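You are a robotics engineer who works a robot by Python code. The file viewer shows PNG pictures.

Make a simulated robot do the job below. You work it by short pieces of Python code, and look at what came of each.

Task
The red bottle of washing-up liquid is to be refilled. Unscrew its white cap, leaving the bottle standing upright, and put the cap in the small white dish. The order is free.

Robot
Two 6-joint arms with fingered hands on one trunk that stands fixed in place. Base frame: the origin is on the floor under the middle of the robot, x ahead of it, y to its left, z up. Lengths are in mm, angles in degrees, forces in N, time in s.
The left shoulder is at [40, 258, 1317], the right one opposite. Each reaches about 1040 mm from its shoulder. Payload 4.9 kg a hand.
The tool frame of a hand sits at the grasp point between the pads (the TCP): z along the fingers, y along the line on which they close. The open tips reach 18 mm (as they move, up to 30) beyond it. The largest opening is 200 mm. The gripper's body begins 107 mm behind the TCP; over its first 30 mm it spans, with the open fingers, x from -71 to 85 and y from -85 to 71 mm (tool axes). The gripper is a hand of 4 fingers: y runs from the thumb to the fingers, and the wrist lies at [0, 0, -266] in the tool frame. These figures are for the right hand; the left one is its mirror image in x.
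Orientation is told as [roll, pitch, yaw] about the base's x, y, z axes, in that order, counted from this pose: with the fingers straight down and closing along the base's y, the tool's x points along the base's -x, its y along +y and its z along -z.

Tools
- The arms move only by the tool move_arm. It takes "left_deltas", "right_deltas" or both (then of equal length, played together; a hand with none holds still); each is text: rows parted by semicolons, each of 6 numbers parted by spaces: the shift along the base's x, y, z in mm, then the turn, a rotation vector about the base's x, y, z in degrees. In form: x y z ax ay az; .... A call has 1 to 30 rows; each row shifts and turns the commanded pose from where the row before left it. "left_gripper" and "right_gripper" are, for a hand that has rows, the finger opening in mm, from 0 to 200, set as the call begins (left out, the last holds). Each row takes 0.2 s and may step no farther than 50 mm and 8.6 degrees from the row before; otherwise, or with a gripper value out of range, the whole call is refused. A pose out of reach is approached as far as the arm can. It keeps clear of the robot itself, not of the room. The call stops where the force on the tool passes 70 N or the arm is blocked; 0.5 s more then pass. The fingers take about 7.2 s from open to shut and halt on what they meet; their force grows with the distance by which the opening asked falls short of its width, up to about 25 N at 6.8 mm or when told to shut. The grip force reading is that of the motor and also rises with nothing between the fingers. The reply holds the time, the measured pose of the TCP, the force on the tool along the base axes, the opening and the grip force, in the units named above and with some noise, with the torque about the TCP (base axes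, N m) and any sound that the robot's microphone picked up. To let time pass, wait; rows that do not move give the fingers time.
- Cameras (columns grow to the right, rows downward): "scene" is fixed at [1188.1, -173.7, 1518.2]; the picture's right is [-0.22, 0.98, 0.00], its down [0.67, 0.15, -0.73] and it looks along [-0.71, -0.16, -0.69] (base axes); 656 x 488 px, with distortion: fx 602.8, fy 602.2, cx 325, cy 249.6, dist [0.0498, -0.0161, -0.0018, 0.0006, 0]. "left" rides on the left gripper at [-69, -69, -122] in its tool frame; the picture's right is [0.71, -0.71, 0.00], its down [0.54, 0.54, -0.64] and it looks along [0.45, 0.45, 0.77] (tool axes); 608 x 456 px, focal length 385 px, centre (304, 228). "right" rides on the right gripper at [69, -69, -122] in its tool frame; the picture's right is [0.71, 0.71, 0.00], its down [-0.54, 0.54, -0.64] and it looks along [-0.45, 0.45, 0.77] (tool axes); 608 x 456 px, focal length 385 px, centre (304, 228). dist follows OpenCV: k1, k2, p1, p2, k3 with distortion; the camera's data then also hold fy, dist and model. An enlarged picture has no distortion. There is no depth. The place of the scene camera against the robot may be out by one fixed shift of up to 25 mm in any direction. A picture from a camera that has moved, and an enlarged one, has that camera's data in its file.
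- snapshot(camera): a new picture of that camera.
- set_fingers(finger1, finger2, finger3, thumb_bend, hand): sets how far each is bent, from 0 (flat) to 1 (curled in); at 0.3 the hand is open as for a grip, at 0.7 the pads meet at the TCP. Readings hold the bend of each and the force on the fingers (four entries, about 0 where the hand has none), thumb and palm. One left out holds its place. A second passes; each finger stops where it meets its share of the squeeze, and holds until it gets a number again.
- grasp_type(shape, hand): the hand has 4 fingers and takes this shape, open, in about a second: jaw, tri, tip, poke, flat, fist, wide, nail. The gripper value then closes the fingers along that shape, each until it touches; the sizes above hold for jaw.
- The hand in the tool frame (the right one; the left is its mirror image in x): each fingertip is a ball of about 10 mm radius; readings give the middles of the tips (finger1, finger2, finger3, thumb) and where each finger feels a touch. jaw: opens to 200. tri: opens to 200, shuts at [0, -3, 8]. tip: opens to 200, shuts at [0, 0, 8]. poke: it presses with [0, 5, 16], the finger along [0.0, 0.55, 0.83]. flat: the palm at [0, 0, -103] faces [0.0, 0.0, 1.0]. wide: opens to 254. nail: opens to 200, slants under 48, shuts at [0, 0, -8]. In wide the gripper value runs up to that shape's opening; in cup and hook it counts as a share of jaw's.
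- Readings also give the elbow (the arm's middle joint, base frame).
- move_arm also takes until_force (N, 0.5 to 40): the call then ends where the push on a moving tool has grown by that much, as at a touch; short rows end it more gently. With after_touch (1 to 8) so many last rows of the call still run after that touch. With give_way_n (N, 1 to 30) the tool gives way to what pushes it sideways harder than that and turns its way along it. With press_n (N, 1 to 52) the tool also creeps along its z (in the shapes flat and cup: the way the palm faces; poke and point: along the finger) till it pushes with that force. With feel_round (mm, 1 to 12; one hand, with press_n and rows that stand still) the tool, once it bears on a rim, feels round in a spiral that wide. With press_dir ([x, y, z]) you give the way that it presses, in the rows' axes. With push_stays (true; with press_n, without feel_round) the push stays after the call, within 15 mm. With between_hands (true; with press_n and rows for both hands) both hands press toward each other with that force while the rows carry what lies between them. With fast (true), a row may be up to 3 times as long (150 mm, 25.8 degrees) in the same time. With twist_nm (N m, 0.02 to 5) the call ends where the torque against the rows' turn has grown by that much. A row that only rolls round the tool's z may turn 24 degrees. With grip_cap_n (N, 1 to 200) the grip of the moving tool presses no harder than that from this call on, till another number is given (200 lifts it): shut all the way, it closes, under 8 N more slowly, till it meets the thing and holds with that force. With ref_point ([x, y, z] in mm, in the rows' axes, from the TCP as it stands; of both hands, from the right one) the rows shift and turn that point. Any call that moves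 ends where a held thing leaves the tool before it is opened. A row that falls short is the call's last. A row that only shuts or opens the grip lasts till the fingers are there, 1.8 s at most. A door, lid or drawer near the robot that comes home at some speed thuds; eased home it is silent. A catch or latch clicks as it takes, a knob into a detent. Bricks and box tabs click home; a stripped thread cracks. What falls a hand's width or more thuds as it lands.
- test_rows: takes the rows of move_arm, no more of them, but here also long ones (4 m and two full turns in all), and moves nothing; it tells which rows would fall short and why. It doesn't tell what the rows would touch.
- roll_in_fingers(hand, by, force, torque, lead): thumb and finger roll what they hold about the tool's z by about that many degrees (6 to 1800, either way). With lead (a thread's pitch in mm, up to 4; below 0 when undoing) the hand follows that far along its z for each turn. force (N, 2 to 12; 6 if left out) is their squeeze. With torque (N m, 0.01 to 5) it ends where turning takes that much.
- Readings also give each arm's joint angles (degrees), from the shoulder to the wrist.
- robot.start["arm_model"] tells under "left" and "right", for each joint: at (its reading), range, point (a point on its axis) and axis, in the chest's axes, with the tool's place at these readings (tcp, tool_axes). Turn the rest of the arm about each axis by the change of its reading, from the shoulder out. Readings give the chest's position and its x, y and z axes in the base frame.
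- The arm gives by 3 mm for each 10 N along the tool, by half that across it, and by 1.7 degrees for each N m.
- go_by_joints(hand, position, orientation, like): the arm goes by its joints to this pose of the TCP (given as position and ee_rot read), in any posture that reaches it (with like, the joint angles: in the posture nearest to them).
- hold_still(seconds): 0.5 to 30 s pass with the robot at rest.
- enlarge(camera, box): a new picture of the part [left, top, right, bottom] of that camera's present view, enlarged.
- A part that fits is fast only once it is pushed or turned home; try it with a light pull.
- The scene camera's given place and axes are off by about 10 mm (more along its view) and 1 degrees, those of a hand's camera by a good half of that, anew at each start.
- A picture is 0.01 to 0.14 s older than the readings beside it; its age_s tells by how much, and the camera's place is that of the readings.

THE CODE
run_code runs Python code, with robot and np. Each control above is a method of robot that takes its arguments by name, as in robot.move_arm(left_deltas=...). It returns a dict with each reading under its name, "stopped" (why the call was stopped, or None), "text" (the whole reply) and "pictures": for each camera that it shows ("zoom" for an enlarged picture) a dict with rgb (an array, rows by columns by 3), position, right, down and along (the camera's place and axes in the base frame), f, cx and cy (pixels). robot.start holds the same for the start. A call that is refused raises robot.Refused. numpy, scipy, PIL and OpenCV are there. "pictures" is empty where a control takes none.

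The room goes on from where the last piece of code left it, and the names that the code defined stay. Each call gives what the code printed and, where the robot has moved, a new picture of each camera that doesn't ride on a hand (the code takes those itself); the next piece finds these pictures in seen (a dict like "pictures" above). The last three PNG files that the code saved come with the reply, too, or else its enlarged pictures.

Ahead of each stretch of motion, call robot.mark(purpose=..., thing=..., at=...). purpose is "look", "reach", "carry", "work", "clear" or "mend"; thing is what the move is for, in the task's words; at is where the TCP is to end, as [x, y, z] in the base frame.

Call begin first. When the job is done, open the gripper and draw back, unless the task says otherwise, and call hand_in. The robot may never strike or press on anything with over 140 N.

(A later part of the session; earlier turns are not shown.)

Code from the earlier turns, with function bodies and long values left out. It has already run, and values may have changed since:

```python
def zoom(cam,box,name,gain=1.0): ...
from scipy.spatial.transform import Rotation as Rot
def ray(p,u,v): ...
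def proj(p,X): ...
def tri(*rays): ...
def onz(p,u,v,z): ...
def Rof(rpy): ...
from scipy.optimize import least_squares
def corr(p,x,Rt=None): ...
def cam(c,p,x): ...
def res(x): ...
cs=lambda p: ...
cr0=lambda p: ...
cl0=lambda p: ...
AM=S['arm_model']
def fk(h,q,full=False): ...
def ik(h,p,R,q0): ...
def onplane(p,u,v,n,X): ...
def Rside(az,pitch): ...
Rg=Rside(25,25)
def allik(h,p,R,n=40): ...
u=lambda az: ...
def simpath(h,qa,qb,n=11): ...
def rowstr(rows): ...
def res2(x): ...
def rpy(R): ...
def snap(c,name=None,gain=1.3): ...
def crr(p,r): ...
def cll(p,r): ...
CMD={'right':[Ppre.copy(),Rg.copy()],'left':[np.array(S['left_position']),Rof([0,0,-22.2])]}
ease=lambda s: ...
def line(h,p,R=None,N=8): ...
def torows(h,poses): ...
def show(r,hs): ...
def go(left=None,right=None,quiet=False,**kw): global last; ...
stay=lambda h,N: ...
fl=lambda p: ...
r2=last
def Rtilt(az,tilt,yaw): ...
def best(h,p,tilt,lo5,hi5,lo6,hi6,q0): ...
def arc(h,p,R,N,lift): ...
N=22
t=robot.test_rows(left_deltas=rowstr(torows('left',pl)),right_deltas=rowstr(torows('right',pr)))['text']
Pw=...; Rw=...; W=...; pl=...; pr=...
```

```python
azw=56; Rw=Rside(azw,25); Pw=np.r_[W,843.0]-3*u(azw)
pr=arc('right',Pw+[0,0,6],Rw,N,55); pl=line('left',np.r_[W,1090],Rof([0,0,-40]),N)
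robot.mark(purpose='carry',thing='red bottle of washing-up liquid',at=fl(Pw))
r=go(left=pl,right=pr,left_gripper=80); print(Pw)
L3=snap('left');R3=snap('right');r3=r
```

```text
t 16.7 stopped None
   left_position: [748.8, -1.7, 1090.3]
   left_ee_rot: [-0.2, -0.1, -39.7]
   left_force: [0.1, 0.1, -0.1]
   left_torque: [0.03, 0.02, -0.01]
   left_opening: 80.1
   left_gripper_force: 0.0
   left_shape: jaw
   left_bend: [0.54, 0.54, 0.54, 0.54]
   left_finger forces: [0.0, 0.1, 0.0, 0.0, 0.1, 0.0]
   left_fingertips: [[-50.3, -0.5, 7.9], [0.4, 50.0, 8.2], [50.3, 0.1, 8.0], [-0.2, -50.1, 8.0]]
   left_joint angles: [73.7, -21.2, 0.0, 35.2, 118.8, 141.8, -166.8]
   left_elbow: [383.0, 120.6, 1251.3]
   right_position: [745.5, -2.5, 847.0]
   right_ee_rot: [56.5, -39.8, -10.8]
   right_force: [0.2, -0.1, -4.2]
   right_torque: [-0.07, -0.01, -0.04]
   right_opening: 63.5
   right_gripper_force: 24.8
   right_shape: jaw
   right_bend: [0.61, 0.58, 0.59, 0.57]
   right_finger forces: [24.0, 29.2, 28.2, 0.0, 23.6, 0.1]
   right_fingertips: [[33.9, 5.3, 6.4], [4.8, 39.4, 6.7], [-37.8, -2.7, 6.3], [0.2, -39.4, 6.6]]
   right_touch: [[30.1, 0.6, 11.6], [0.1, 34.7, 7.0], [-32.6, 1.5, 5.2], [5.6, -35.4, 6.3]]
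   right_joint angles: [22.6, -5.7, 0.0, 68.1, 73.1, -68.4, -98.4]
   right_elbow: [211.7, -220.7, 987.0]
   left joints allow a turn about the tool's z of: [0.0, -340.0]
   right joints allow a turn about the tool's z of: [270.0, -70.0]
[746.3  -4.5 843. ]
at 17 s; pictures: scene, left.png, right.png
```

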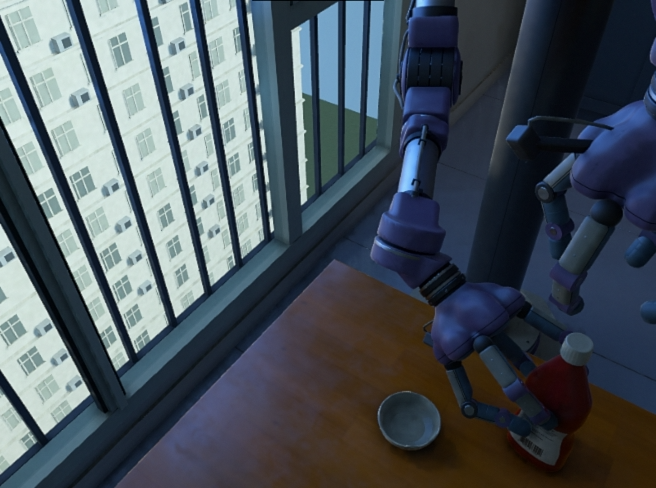

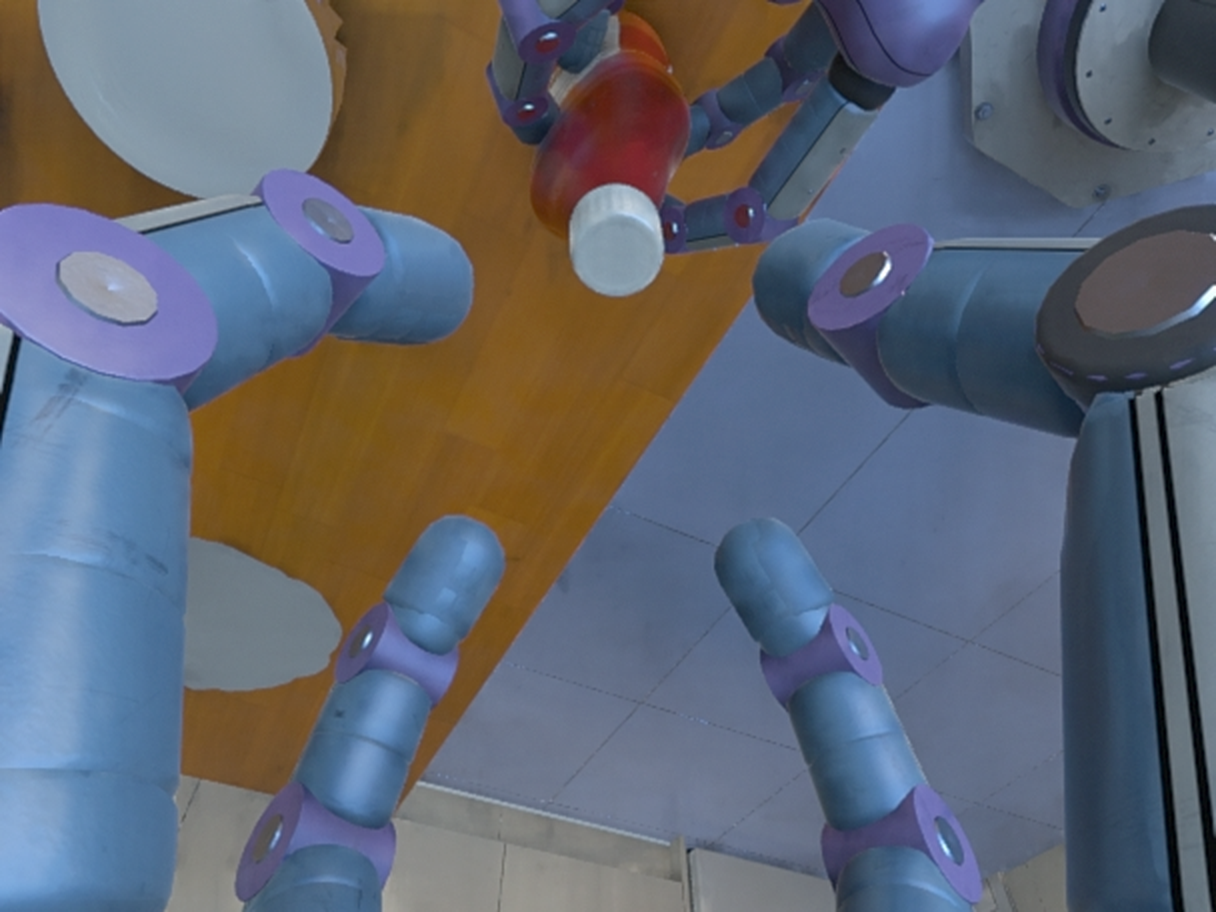

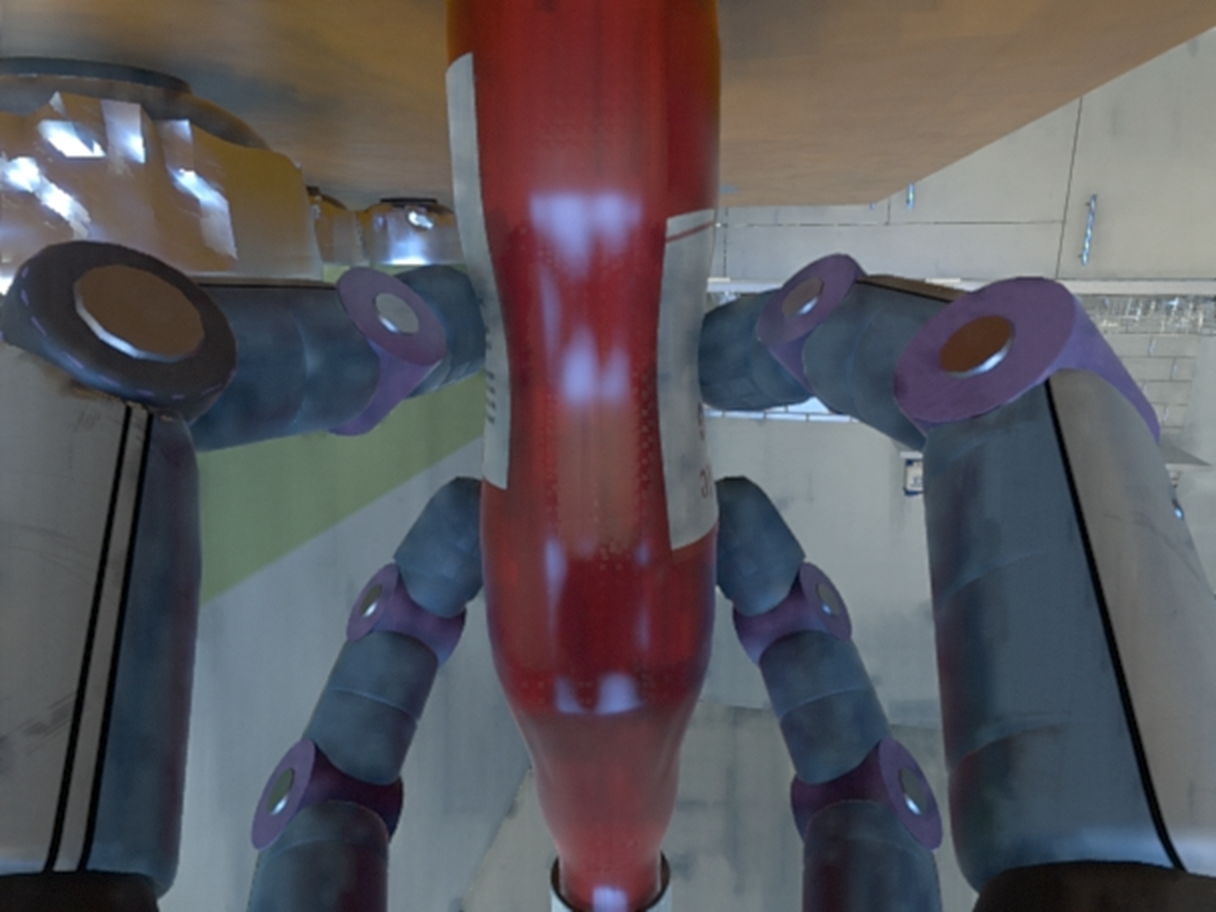

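```python
p0=CMD['right'][0]
r=go(right=[(p0-[0,0,1.2*i],Rw) for i in range(1,10)],until_force=6)
r4=r
ZN=zoom('left',[250,70,370,170],'zn',1.2)
ZO=zoom('scene',[470,310,630,488],'zo',2.0)
R4=snap('right')
```

```text
t 18.2 stopped stopped in row 5 (right hand): the force on the tool changed by as much as was asked; the commanded pose now lies on the row's line, as far along as the tool got
   right_position: [745.1, -4.0, 846.1]
   right_ee_rot: [56.3, -39.7, -10.8]
   right_force: [0.6, 0.0, -1.2]
   right_torque: [-0.01, 0.01, 0.01]
   right_opening: 64.3
   right_gripper_force: 24.2
   right_shape: jaw
   right_bend: [0.61, 0.58, 0.59, 0.57]
   right_finger forces: [26.6, 28.8, 29.1, 0.1, 25.0, 0.0]
   right_fingertips: [[33.9, 5.3, 6.4], [4.1, 39.6, 7.0], [-37.8, -2.7, 6.3], [0.4, -38.5, 5.8]]
   right_touch: [[29.0, 1.0, 12.0], [-0.3, 34.9, 6.0], [-33.1, 0.3, 5.4], [5.0, -33.7, 6.6]]
   right_joint angles: [22.7, -5.6, 0.0, 67.7, 73.2, -68.3, -98.6]
   right_elbow: [213.2, -220.2, 987.7]
   right joints allow a turn about the tool's z of: [270.0, -70.0]
   stopped in row 5 (right hand): the force on the tool changed by as much as was asked; the commanded pose now lies on the row's line, as far along as the tool got
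zn (456, 608, 3) {'position': array([ 756.2,  -99.1, 1211.9]), 'right': array([-1. , -0.1, -0. ]), 'down': array([-0.1,  0.8,  0.6]), 'along': array([-0.1,  0.6, -0.8]), 'f': 1755.8, 'cx': 276.6, 'cy': 720.5, 'age_s': 0.121}
zo (489, 656, 3) {'position': array([1188.1, -173.7, 1518.2]), 'right': array([-0.2,  1. ,  0. ]), 'down': array([ 0.7,  0.2, -0.7]), 'along': array([-0.7, -0.2, -0.7]), 'f': 1666.6, 'cx': -261.4, 'cy': -166.0, 'age_s': 0.105}
at 18 s; pictures: scene, zn.png, zo.png, right.png
```

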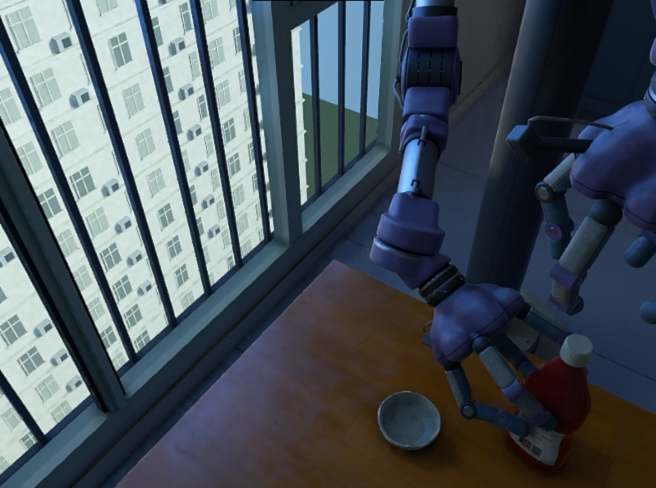

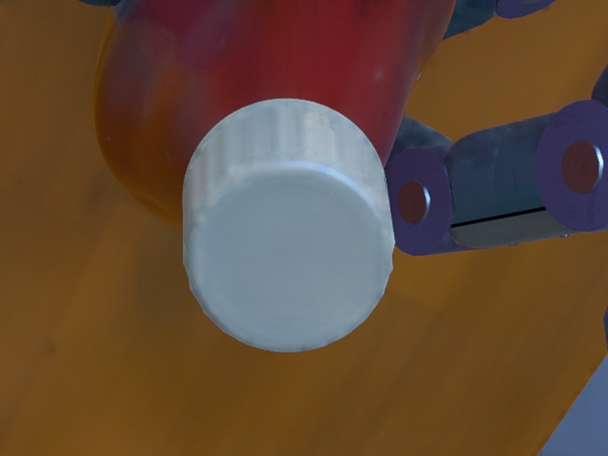

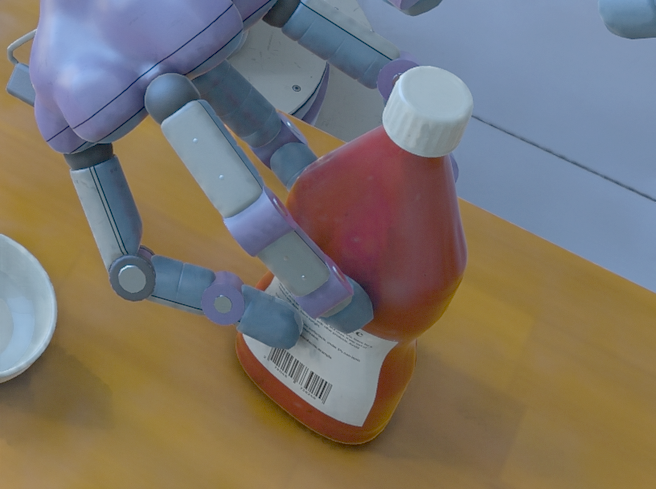

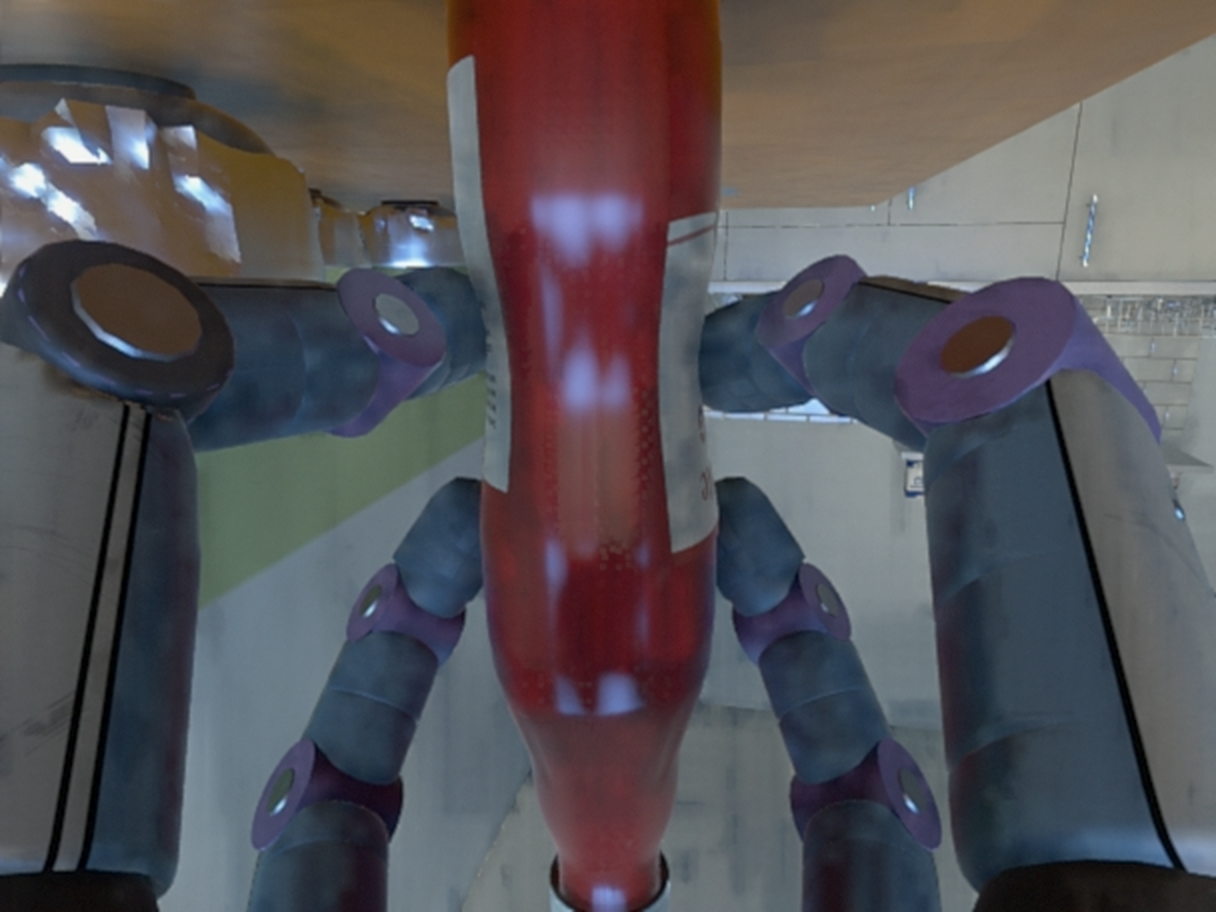

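```python
print(r4['left_position'],r4['left_ee_rot'])
print('left only',onz(cll(ZN,r4),288,225,965),'uncorr',onz(ZN,288,225,965))
print('scene only',onz(cs(ZO),428,111,965))
print('tri',tri(ray(cll(ZN,r4),288,225),ray(cs(ZO),428,111)))
print('right',onz(crr(R4,r4),610.5/2,878/2,954.5))
print('rigid',np.array(r4['right_position'])+Rof(r4['right_ee_rot'])@Rof(r2['right_ee_rot']).T@(np.array([807,-381.4,965])-r2['right_position']))
for t in r3['left_fingertips']:
    X=np.array(r3['left_position'])+Rof(r3['left_ee_rot'])@(np.array(t));print(2*proj(cll(L3,r3),X),2*proj(L3,X))
```

```text
[748.8, -1.8, 1090.2] [-0.2, -0.2, -39.7]
left only [747.3   3.2 965. ] uncorr [744.6   9.8 965. ]
scene only [743.3   2.6 965. ]
tri (array([747.6,   1. , 970.1]), [0.1, 0.1])
right [744.5   2.1 954.5]
rigid [744.7   1.8 967. ]
[413.7 292.9] [404.5 261.4]
[461.3 562.6] [455.9 537.4]
[756.  565.5] [749.6 538.4]
[805.  297.1] [794.8 263.2]
at 18 s; pictures: none, as the robot has not moved
```

```python
CAP=np.array([745.5,2.5,966.])
CMD['left'][0]=np.array([748.6,-1.8,1090.2])
Pc=CAP+[0,0,7.5]
robot.mark(purpose='reach',thing='white cap',at=fl(Pc))
r=go(left=line('left',Pc,Rof([0,0,-48]),10),left_gripper=46); r5=r
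L5=snap('left')
ZP=zoom('scene',[510,290,640,400],'zp',2.0)
R5=snap('right')
```

```text
t 20.7 stopped None
   left_position: [744.8, 1.5, 972.0]
   left_ee_rot: [-0.2, 0.0, -47.7]
   left_force: [-0.1, -0.2, -0.2]
   left_torque: [0.02, -0.02, 0.01]
   left_opening: 45.9
   left_gripper_force: 0.1
   left_shape: jaw
   left_bend: [0.61, 0.61, 0.61, 0.61]
   left_finger forces: [0.1, 0.0, 0.1, 0.0, 0.1, 0.1]
   left_fingertips: [[-33.3, 0.2, 8.8], [0.3, 32.5, 8.2], [33.7, -0.2, 8.3], [-0.2, -33.2, 8.5]]
   left_joint angles: [64.1, -20.9, 0.0, 35.5, 126.4, 126.3, -165.0]
   left_elbow: [366.9, 125.3, 1192.7]
   left joints allow a turn about the tool's z of: [0.0, -330.0]
zp (489, 656, 3) {'position': array([1188.1, -173.7, 1518.2]), 'right': array([-0.2,  1. ,  0. ]), 'down': array([ 0.7,  0.2, -0.7]), 'along': array([-0.7, -0.2, -0.7]), 'f': 2691.9, 'cx': -776.6, 'cy': -179.9, 'age_s': 0.106}
at 21 s; pictures: scene, left.png, zp.png, right.png
```

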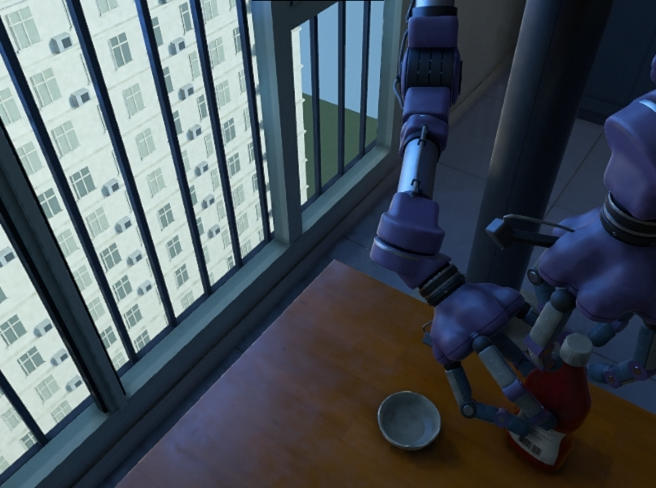

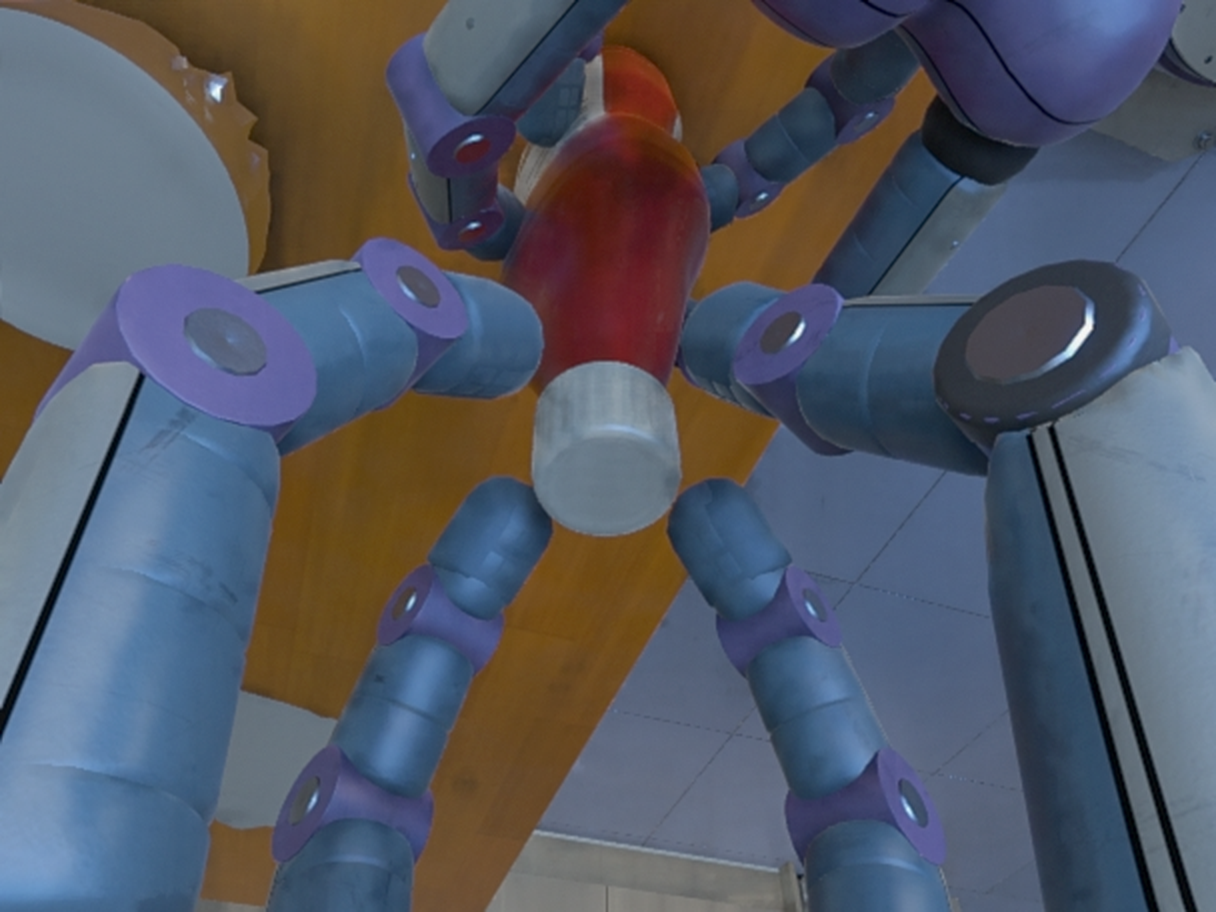

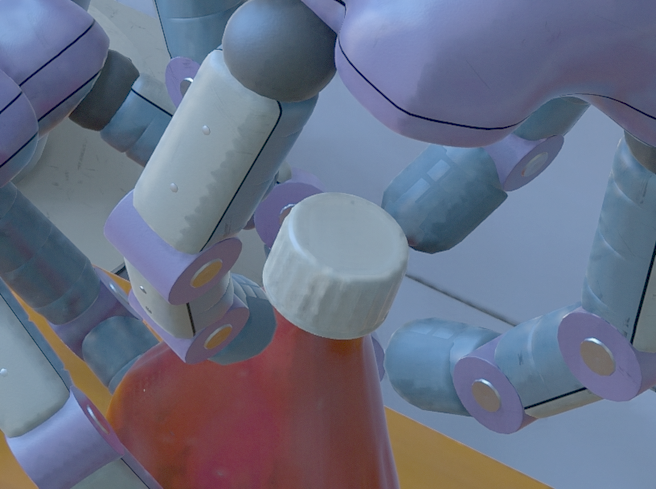

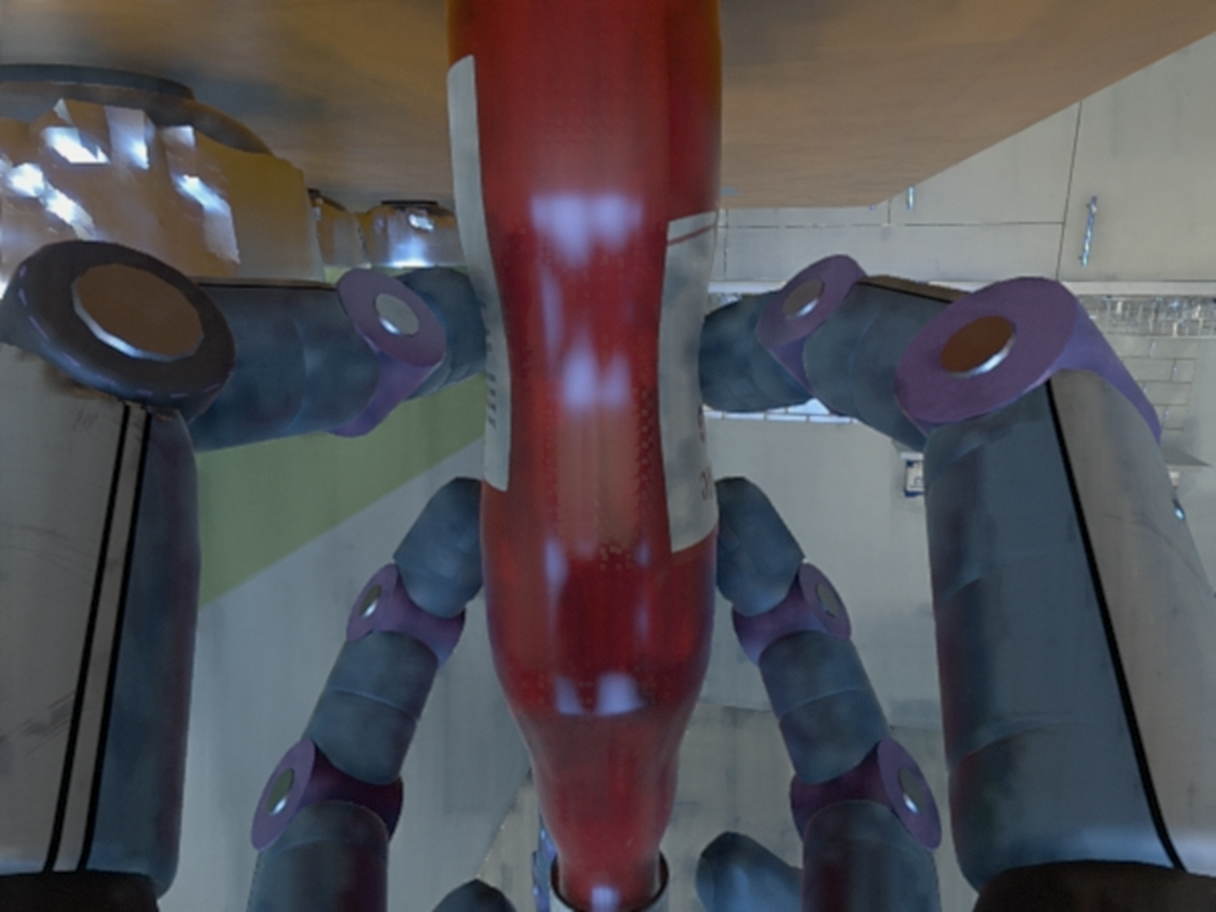

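```python
Pc=CMD['left'][0]+[1.0,0.6,2.3]
r=go(left=line('left',Pc,None,2)+[(Pc,CMD['left'][1])]*3,left_gripper=0); r6=r
print(r['right_position'],r['right_force'],r['right_torque'])
L6=snap('left')
ZP=zoom('scene',[510,290,640,400],'zp',2.0)
```

```text
t 22.9 stopped None
   left_position: [744.6, 2.0, 975.2]
   left_ee_rot: [-0.2, 0.0, -47.7]
   left_force: [-0.1, 0.3, -1.0]
   left_mean force: [0.06, -0.25, 0.01]
   left_torque: [-0.01, -0.02, -0.02]
   left_opening: 25.8
   left_gripper_force: 25.2
   left_shape: jaw
   left_bend: [0.65, 0.66, 0.66, 0.64]
   left_finger forces: [23.6, 22.8, 23.6, 0.0, 23.5, 0.1]
   left_fingertips: [[-22.2, 0.6, 7.2], [0.0, 21.0, 8.1], [21.3, 0.1, 7.8], [-0.1, -21.6, 6.9]]
   left_touch: [[-16.2, -0.6, 8.4], [0.1, 13.5, 7.9], [15.1, -1.8, 8.2], [-0.4, -15.1, 7.2]]
   left_joint angles: [64.5, -20.8, 0.0, 35.2, 126.6, 126.3, -165.1]
   left_elbow: [367.7, 125.7, 1197.1]
   left joints allow a turn about the tool's z of: [0.0, -330.0]
[744.3, -4.2, 846.9] [0.6, -0.1, 0.2] [-0.03, 0.03, 0.0]
zp (489, 656, 3) {'position': array([1188.1, -173.7, 1518.2]), 'right': array([-0.2,  1. ,  0. ]), 'down': array([ 0.7,  0.2, -0.7]), 'along': array([-0.7, -0.2, -0.7]), 'f': 2691.9, 'cx': -776.6, 'cy': -179.9, 'age_s': 0.126}
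at 23 s; pictures: scene, left.png, zp.png
```

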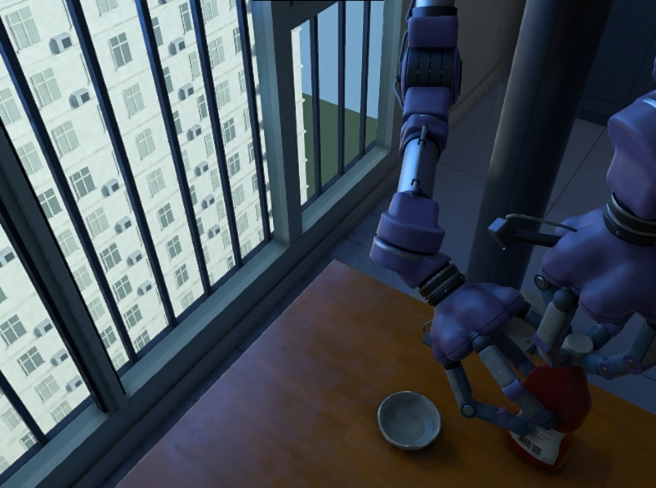

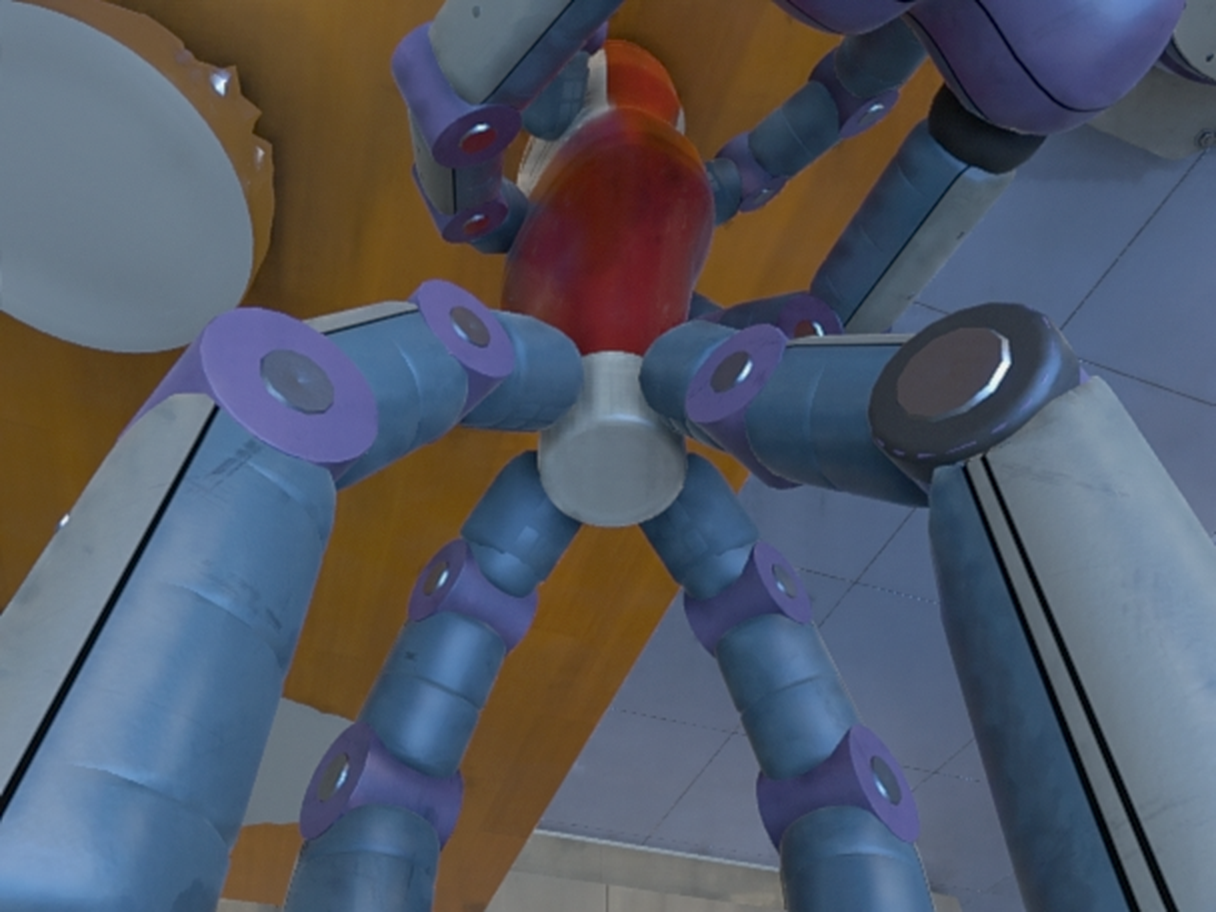

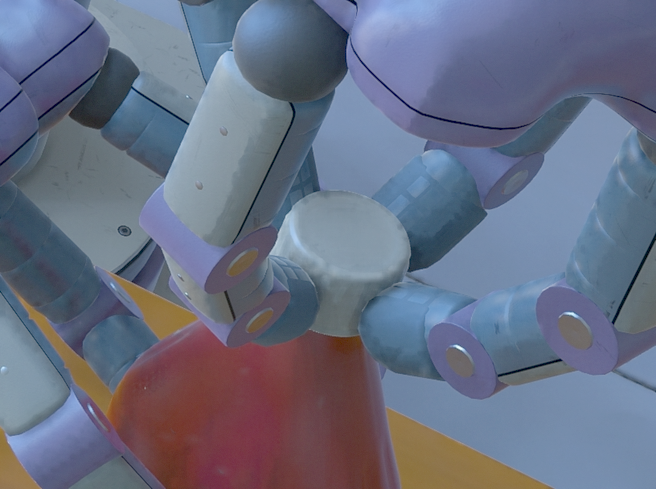

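```python
def turn(h,steps,lead=3.0):
    p,R=CMD[h]; out=[]
    for a in steps:
        p=p+[0,0,lead*a/360]; R=Rot.from_euler('z',a,degrees=True).as_matrix()@R; out.append((p,R))
    return out
robot.mark(purpose='work',thing='white cap',at=fl(CMD['left'][0]+[0,0,3]))
r=go(left=turn('left',[3,5,6,8,10,14,14]),twist_nm=2.0)
print(r['right_position'],r['right_ee_rot'],r['right_force'],r['right_torque'],r['right_finger forces'])
L7=snap('left');R7=snap('right')
```

```text
t 24.8 stopped None
   left_position: [745.1, 2.4, 976.4]
   left_ee_rot: [-0.5, 0.1, 12.0]
   left_force: [0.6, 0.1, -0.1]
   left_torque: [-0.02, 0.01, 0.01]
   left_opening: 25.8
   left_gripper_force: 25.0
   left_shape: jaw
   left_bend: [0.66, 0.66, 0.65, 0.64]
   left_finger forces: [20.1, 21.9, 25.5, 0.0, 24.1, 0.0]
   left_fingertips: [[-19.4, 2.1, 6.9], [4.0, 20.5, 7.4], [23.5, -2.1, 8.0], [-0.1, -21.6, 6.9]]
   left_touch: [[-14.3, 2.0, 6.7], [3.0, 14.2, 8.4], [16.1, -3.2, 7.7], [1.0, -14.7, 7.0]]
   left_joint angles: [64.5, -20.7, 0.0, 35.4, 127.1, 126.1, -105.3]
   left_elbow: [367.7, 125.7, 1197.1]
   left joints allow a turn about the tool's z of: [60.0, -270.0]
[744.1, -4.3, 847.0] [56.7, -40.0, -11.0] [0.0, 0.7, 0.9] [0.08, 0.01, -0.04] [26.5, 29.2, 29.4, 0.1, 25.3, 0.0]
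at 25 s; pictures: scene, left.png, right.png
```

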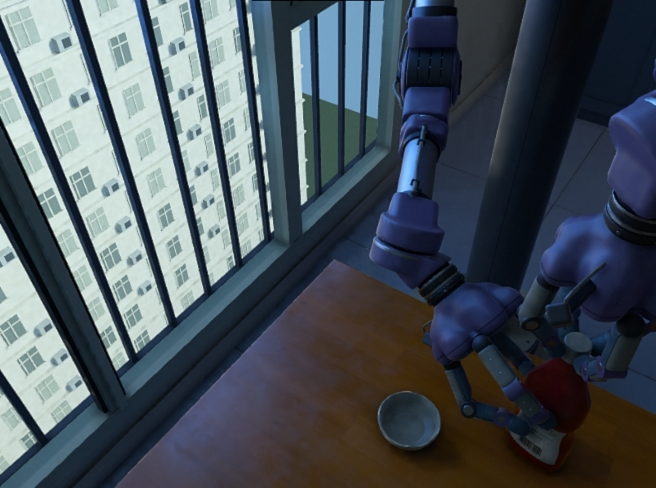

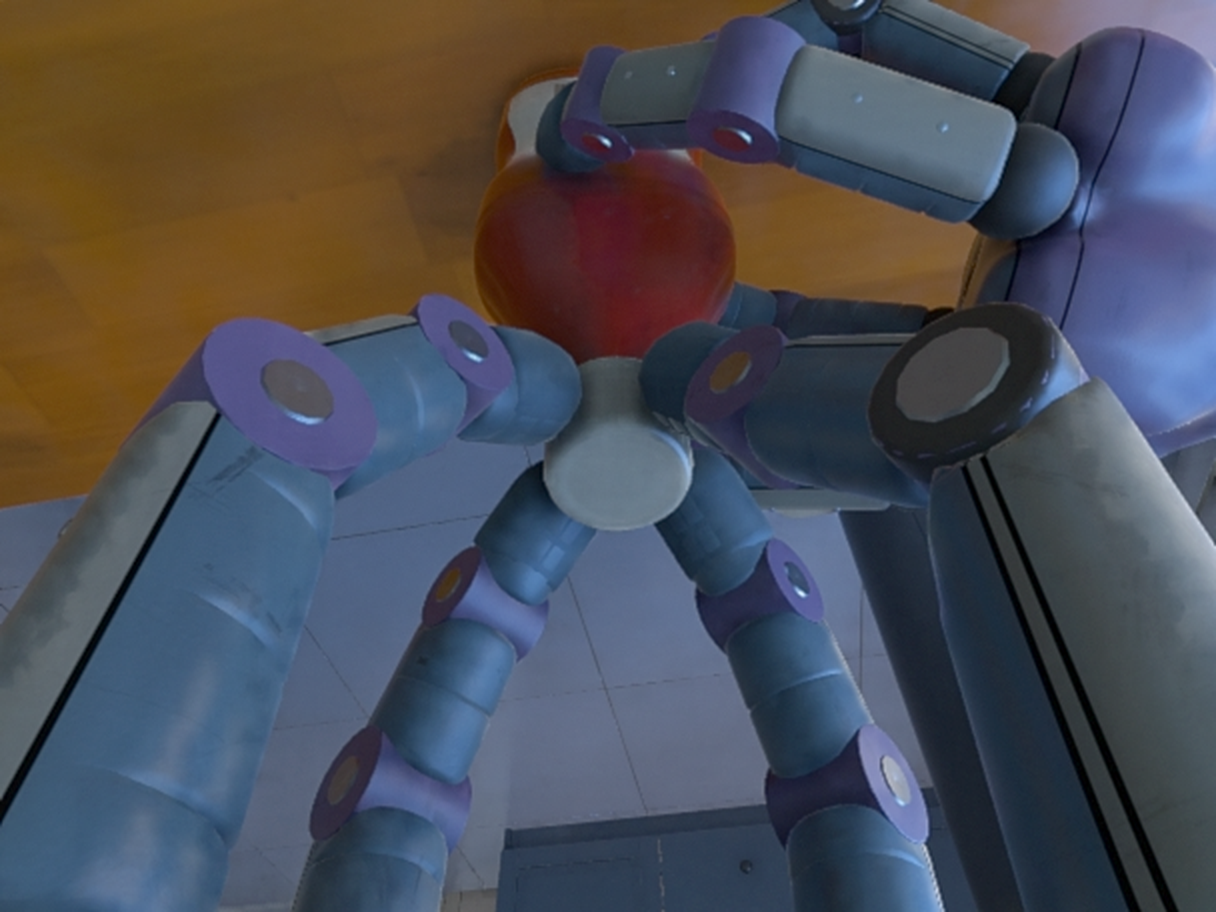

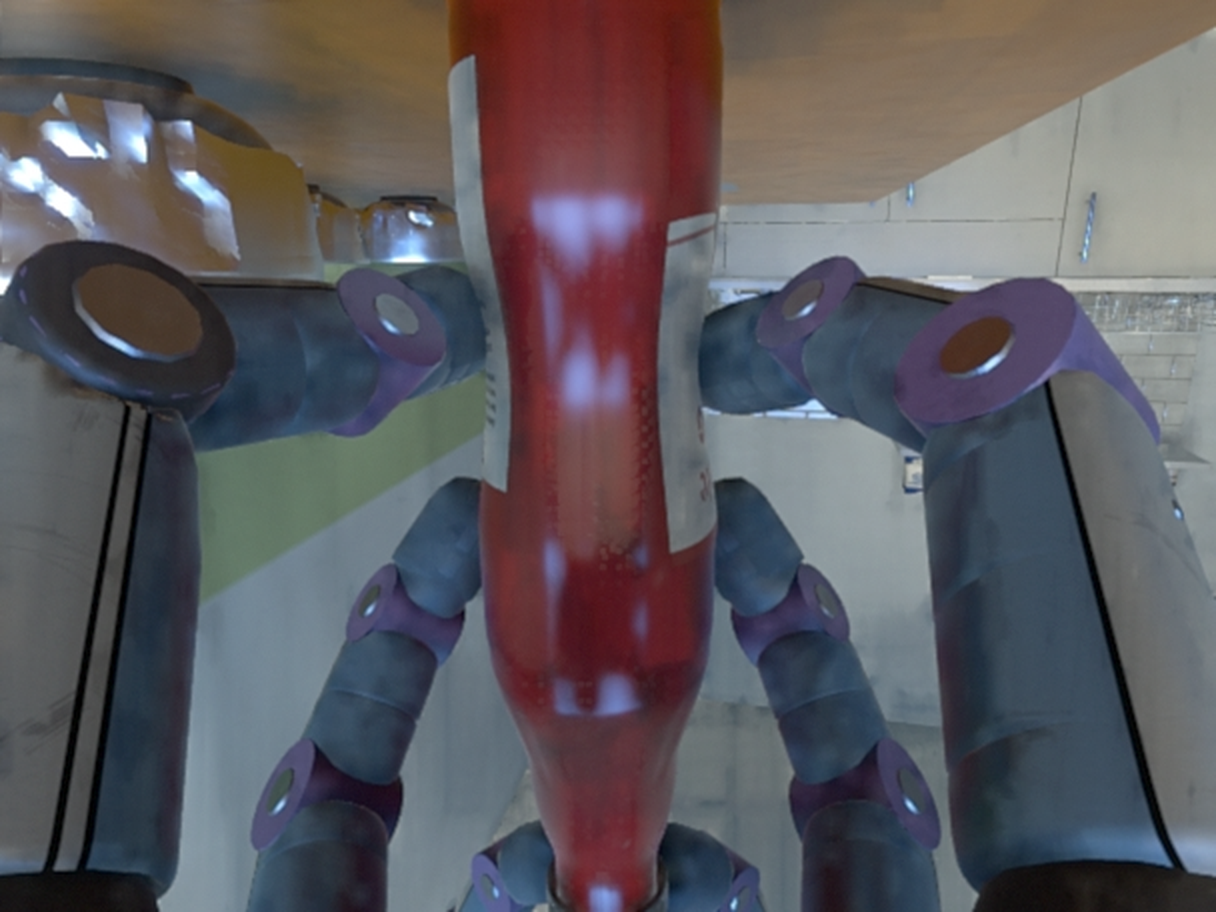

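```python
r=go(left=turn('left',[14]+[22]*11+[14]),twist_nm=1.0)
print(r['right_position'],r['right_ee_rot'],r['right_force'],r['right_torque'],r['right_finger forces']); r8=r
L8=snap('left');R8=snap('right')
ZP=zoom('scene',[510,290,640,400],'zp',2.0)
```

```text
t 28.8 stopped None
   left_position: [746.8, 2.5, 978.2]
   left_ee_rot: [-0.4, 0.0, -77.8]
   left_force: [0.6, 0.7, 0.2]
   left_torque: [0.02, -0.01, -0.02]
   left_opening: 26.0
   left_gripper_force: 25.0
   left_shape: jaw
   left_bend: [0.65, 0.66, 0.66, 0.64]
   left_finger forces: [23.1, 22.6, 24.3, 0.0, 24.4, 0.1]
   left_fingertips: [[-21.7, -0.3, 8.5], [-0.7, 20.9, 7.8], [21.5, 0.0, 7.9], [-0.1, -21.6, 6.9]]
   left_touch: [[-15.9, -1.5, 7.8], [-0.1, 13.8, 6.9], [15.6, -0.8, 8.1], [0.3, -15.0, 6.5]]
   left_joint angles: [65.3, -20.8, 0.0, 34.2, 126.7, 126.5, 164.8]
   left_elbow: [371.1, 124.8, 1201.3]
   left joints allow a turn about the tool's z of: [330.0, 0.0]
[744.4, -5.3, 845.7] [56.4, -39.8, -10.8] [-0.4, -0.6, -2.1] [0.02, -0.02, 0.04] [27.4, 29.5, 29.2, 0.0, 26.3, 0.1]
zp (489, 656, 3) {'position': array([1188.1, -173.7, 1518.2]), 'right': array([-0.2,  1. ,  0. ]), 'down': array([ 0.7,  0.2, -0.7]), 'along': array([-0.7, -0.2, -0.7]), 'f': 2691.9, 'cx': -776.6, 'cy': -179.9, 'age_s': 0.125}
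at 29 s; pictures: scene, left.png, right.png, zp.png
```

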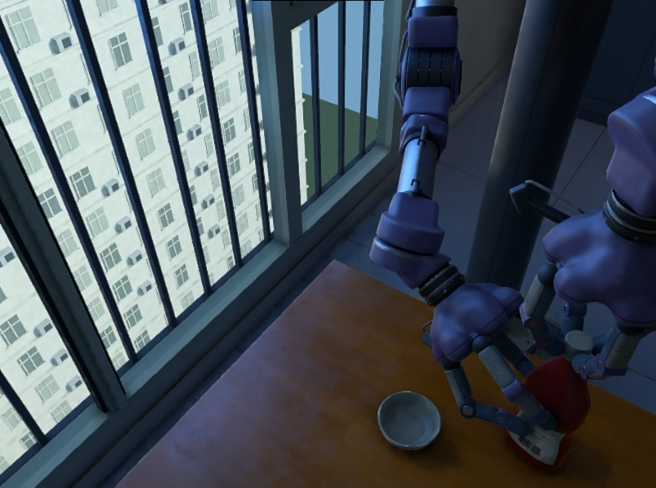

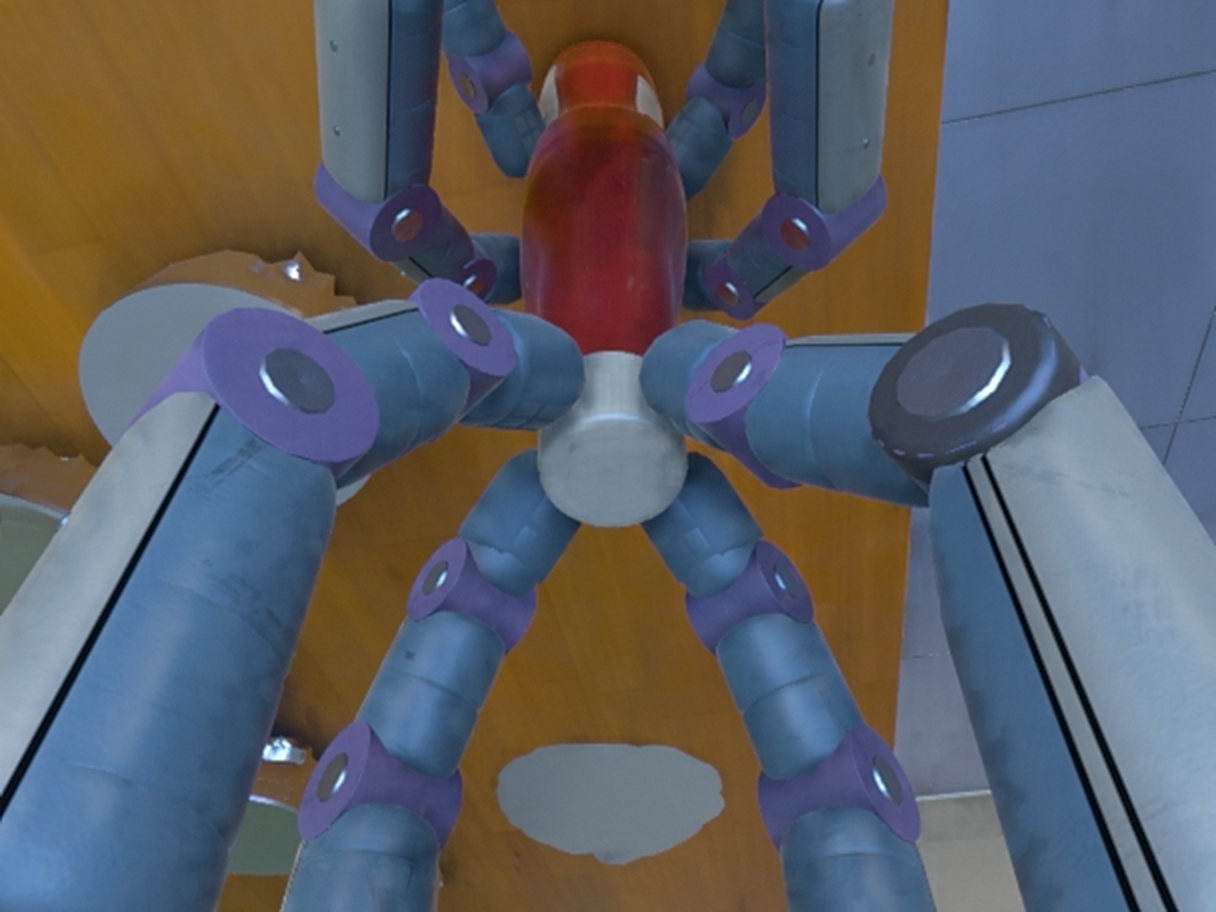

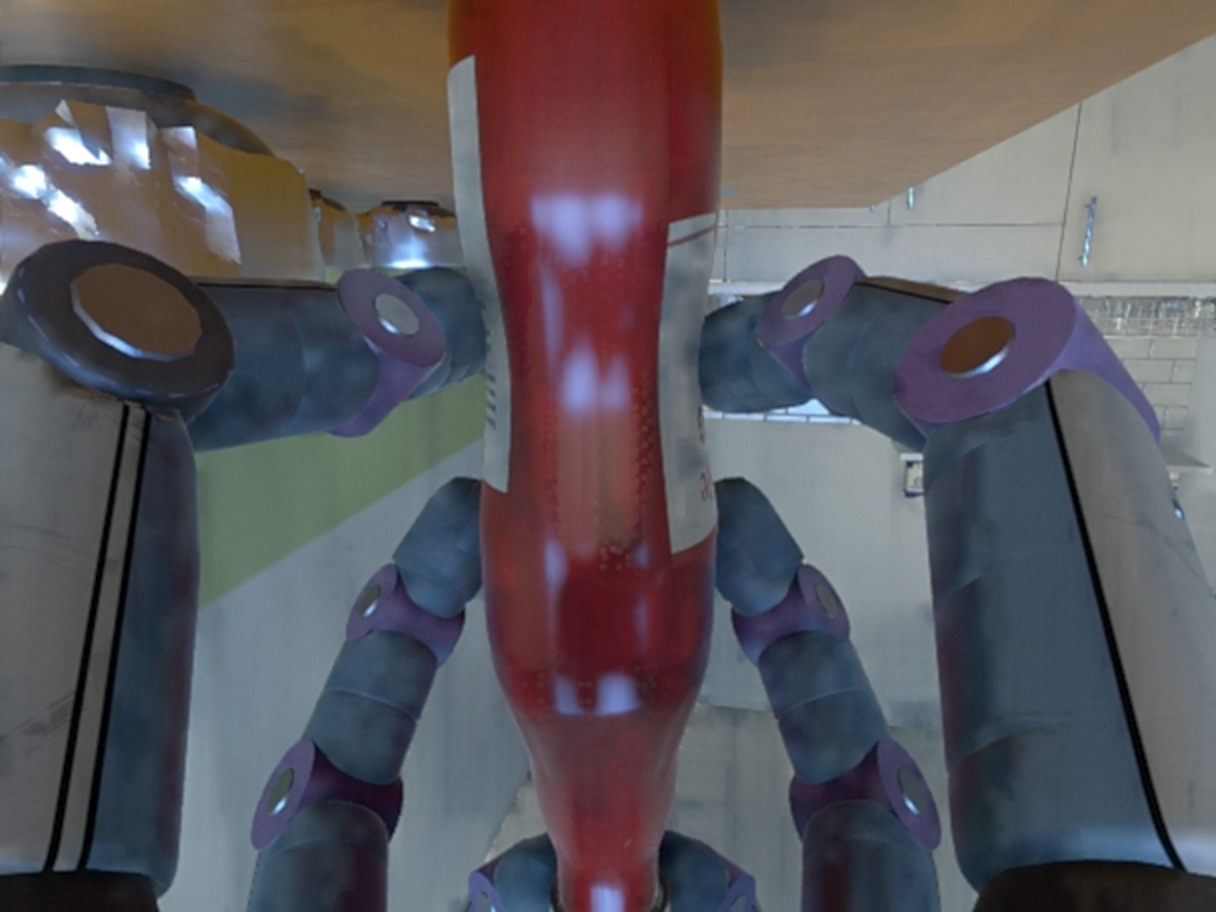

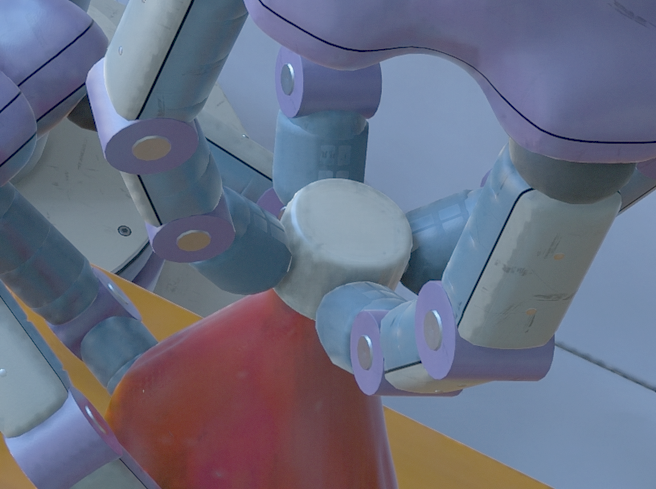

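```python
p0,Rl=CMD['left']; PL8=p0.copy()
robot.mark(purpose='work',thing='white cap',at=fl(p0+[0,0,36]))
r=go(left=[(p0+[0,0,z],Rl) for z in np.cumsum([1.5,1.5,2,2,4,5,5,5,5,5])],until_force=4)
print(r['right_position'],r['right_ee_rot'],r['right_force'],r['right_torque'],r['right_finger forces']); r9=r
L9=snap('left')
ZP=zoom('scene',[510,290,640,400],'zp',2.0)
```

```text
t 31.3 stopped None
   left_position: [744.7, 2.0, 1013.6]
   left_ee_rot: [-0.4, 0.0, -77.8]
   left_force: [-0.1, 0.0, -0.2]
   left_torque: [-0.02, 0.0, -0.01]
   left_opening: 26.0
   left_gripper_force: 25.0
   left_shape: jaw
   left_bend: [0.65, 0.66, 0.66, 0.64]
   left_finger forces: [23.1, 22.2, 24.2, 0.0, 24.6, 0.1]
   left_fingertips: [[-21.7, -0.3, 8.5], [-0.7, 20.9, 7.8], [21.3, -0.4, 8.2], [-0.1, -21.6, 6.9]]
   left_touch: [[-15.8, -1.4, 7.7], [0.2, 14.2, 7.7], [15.4, -0.9, 7.8], [-0.3, -15.3, 7.0]]
   left_joint angles: [66.7, -21.1, 0.0, 36.8, 122.7, 133.0, 160.6]
   left_elbow: [374.2, 124.0, 1207.9]
   left joints allow a turn about the tool's z of: [330.0, -10.0]
[744.5, -5.1, 845.6] [56.4, -39.8, -10.8] [0.2, -0.8, -1.7] [-0.07, 0.07, 0.03] [27.4, 29.4, 29.1, 0.1, 26.3, 0.0]
zp (489, 656, 3) {'position': array([1188.1, -173.7, 1518.2]), 'right': array([-0.2,  1. ,  0. ]), 'down': array([ 0.7,  0.2, -0.7]), 'along': array([-0.7, -0.2, -0.7]), 'f': 2691.9, 'cx': -776.6, 'cy': -179.9, 'age_s': 0.129}
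at 31 s; pictures: scene, left.png, zp.png
```

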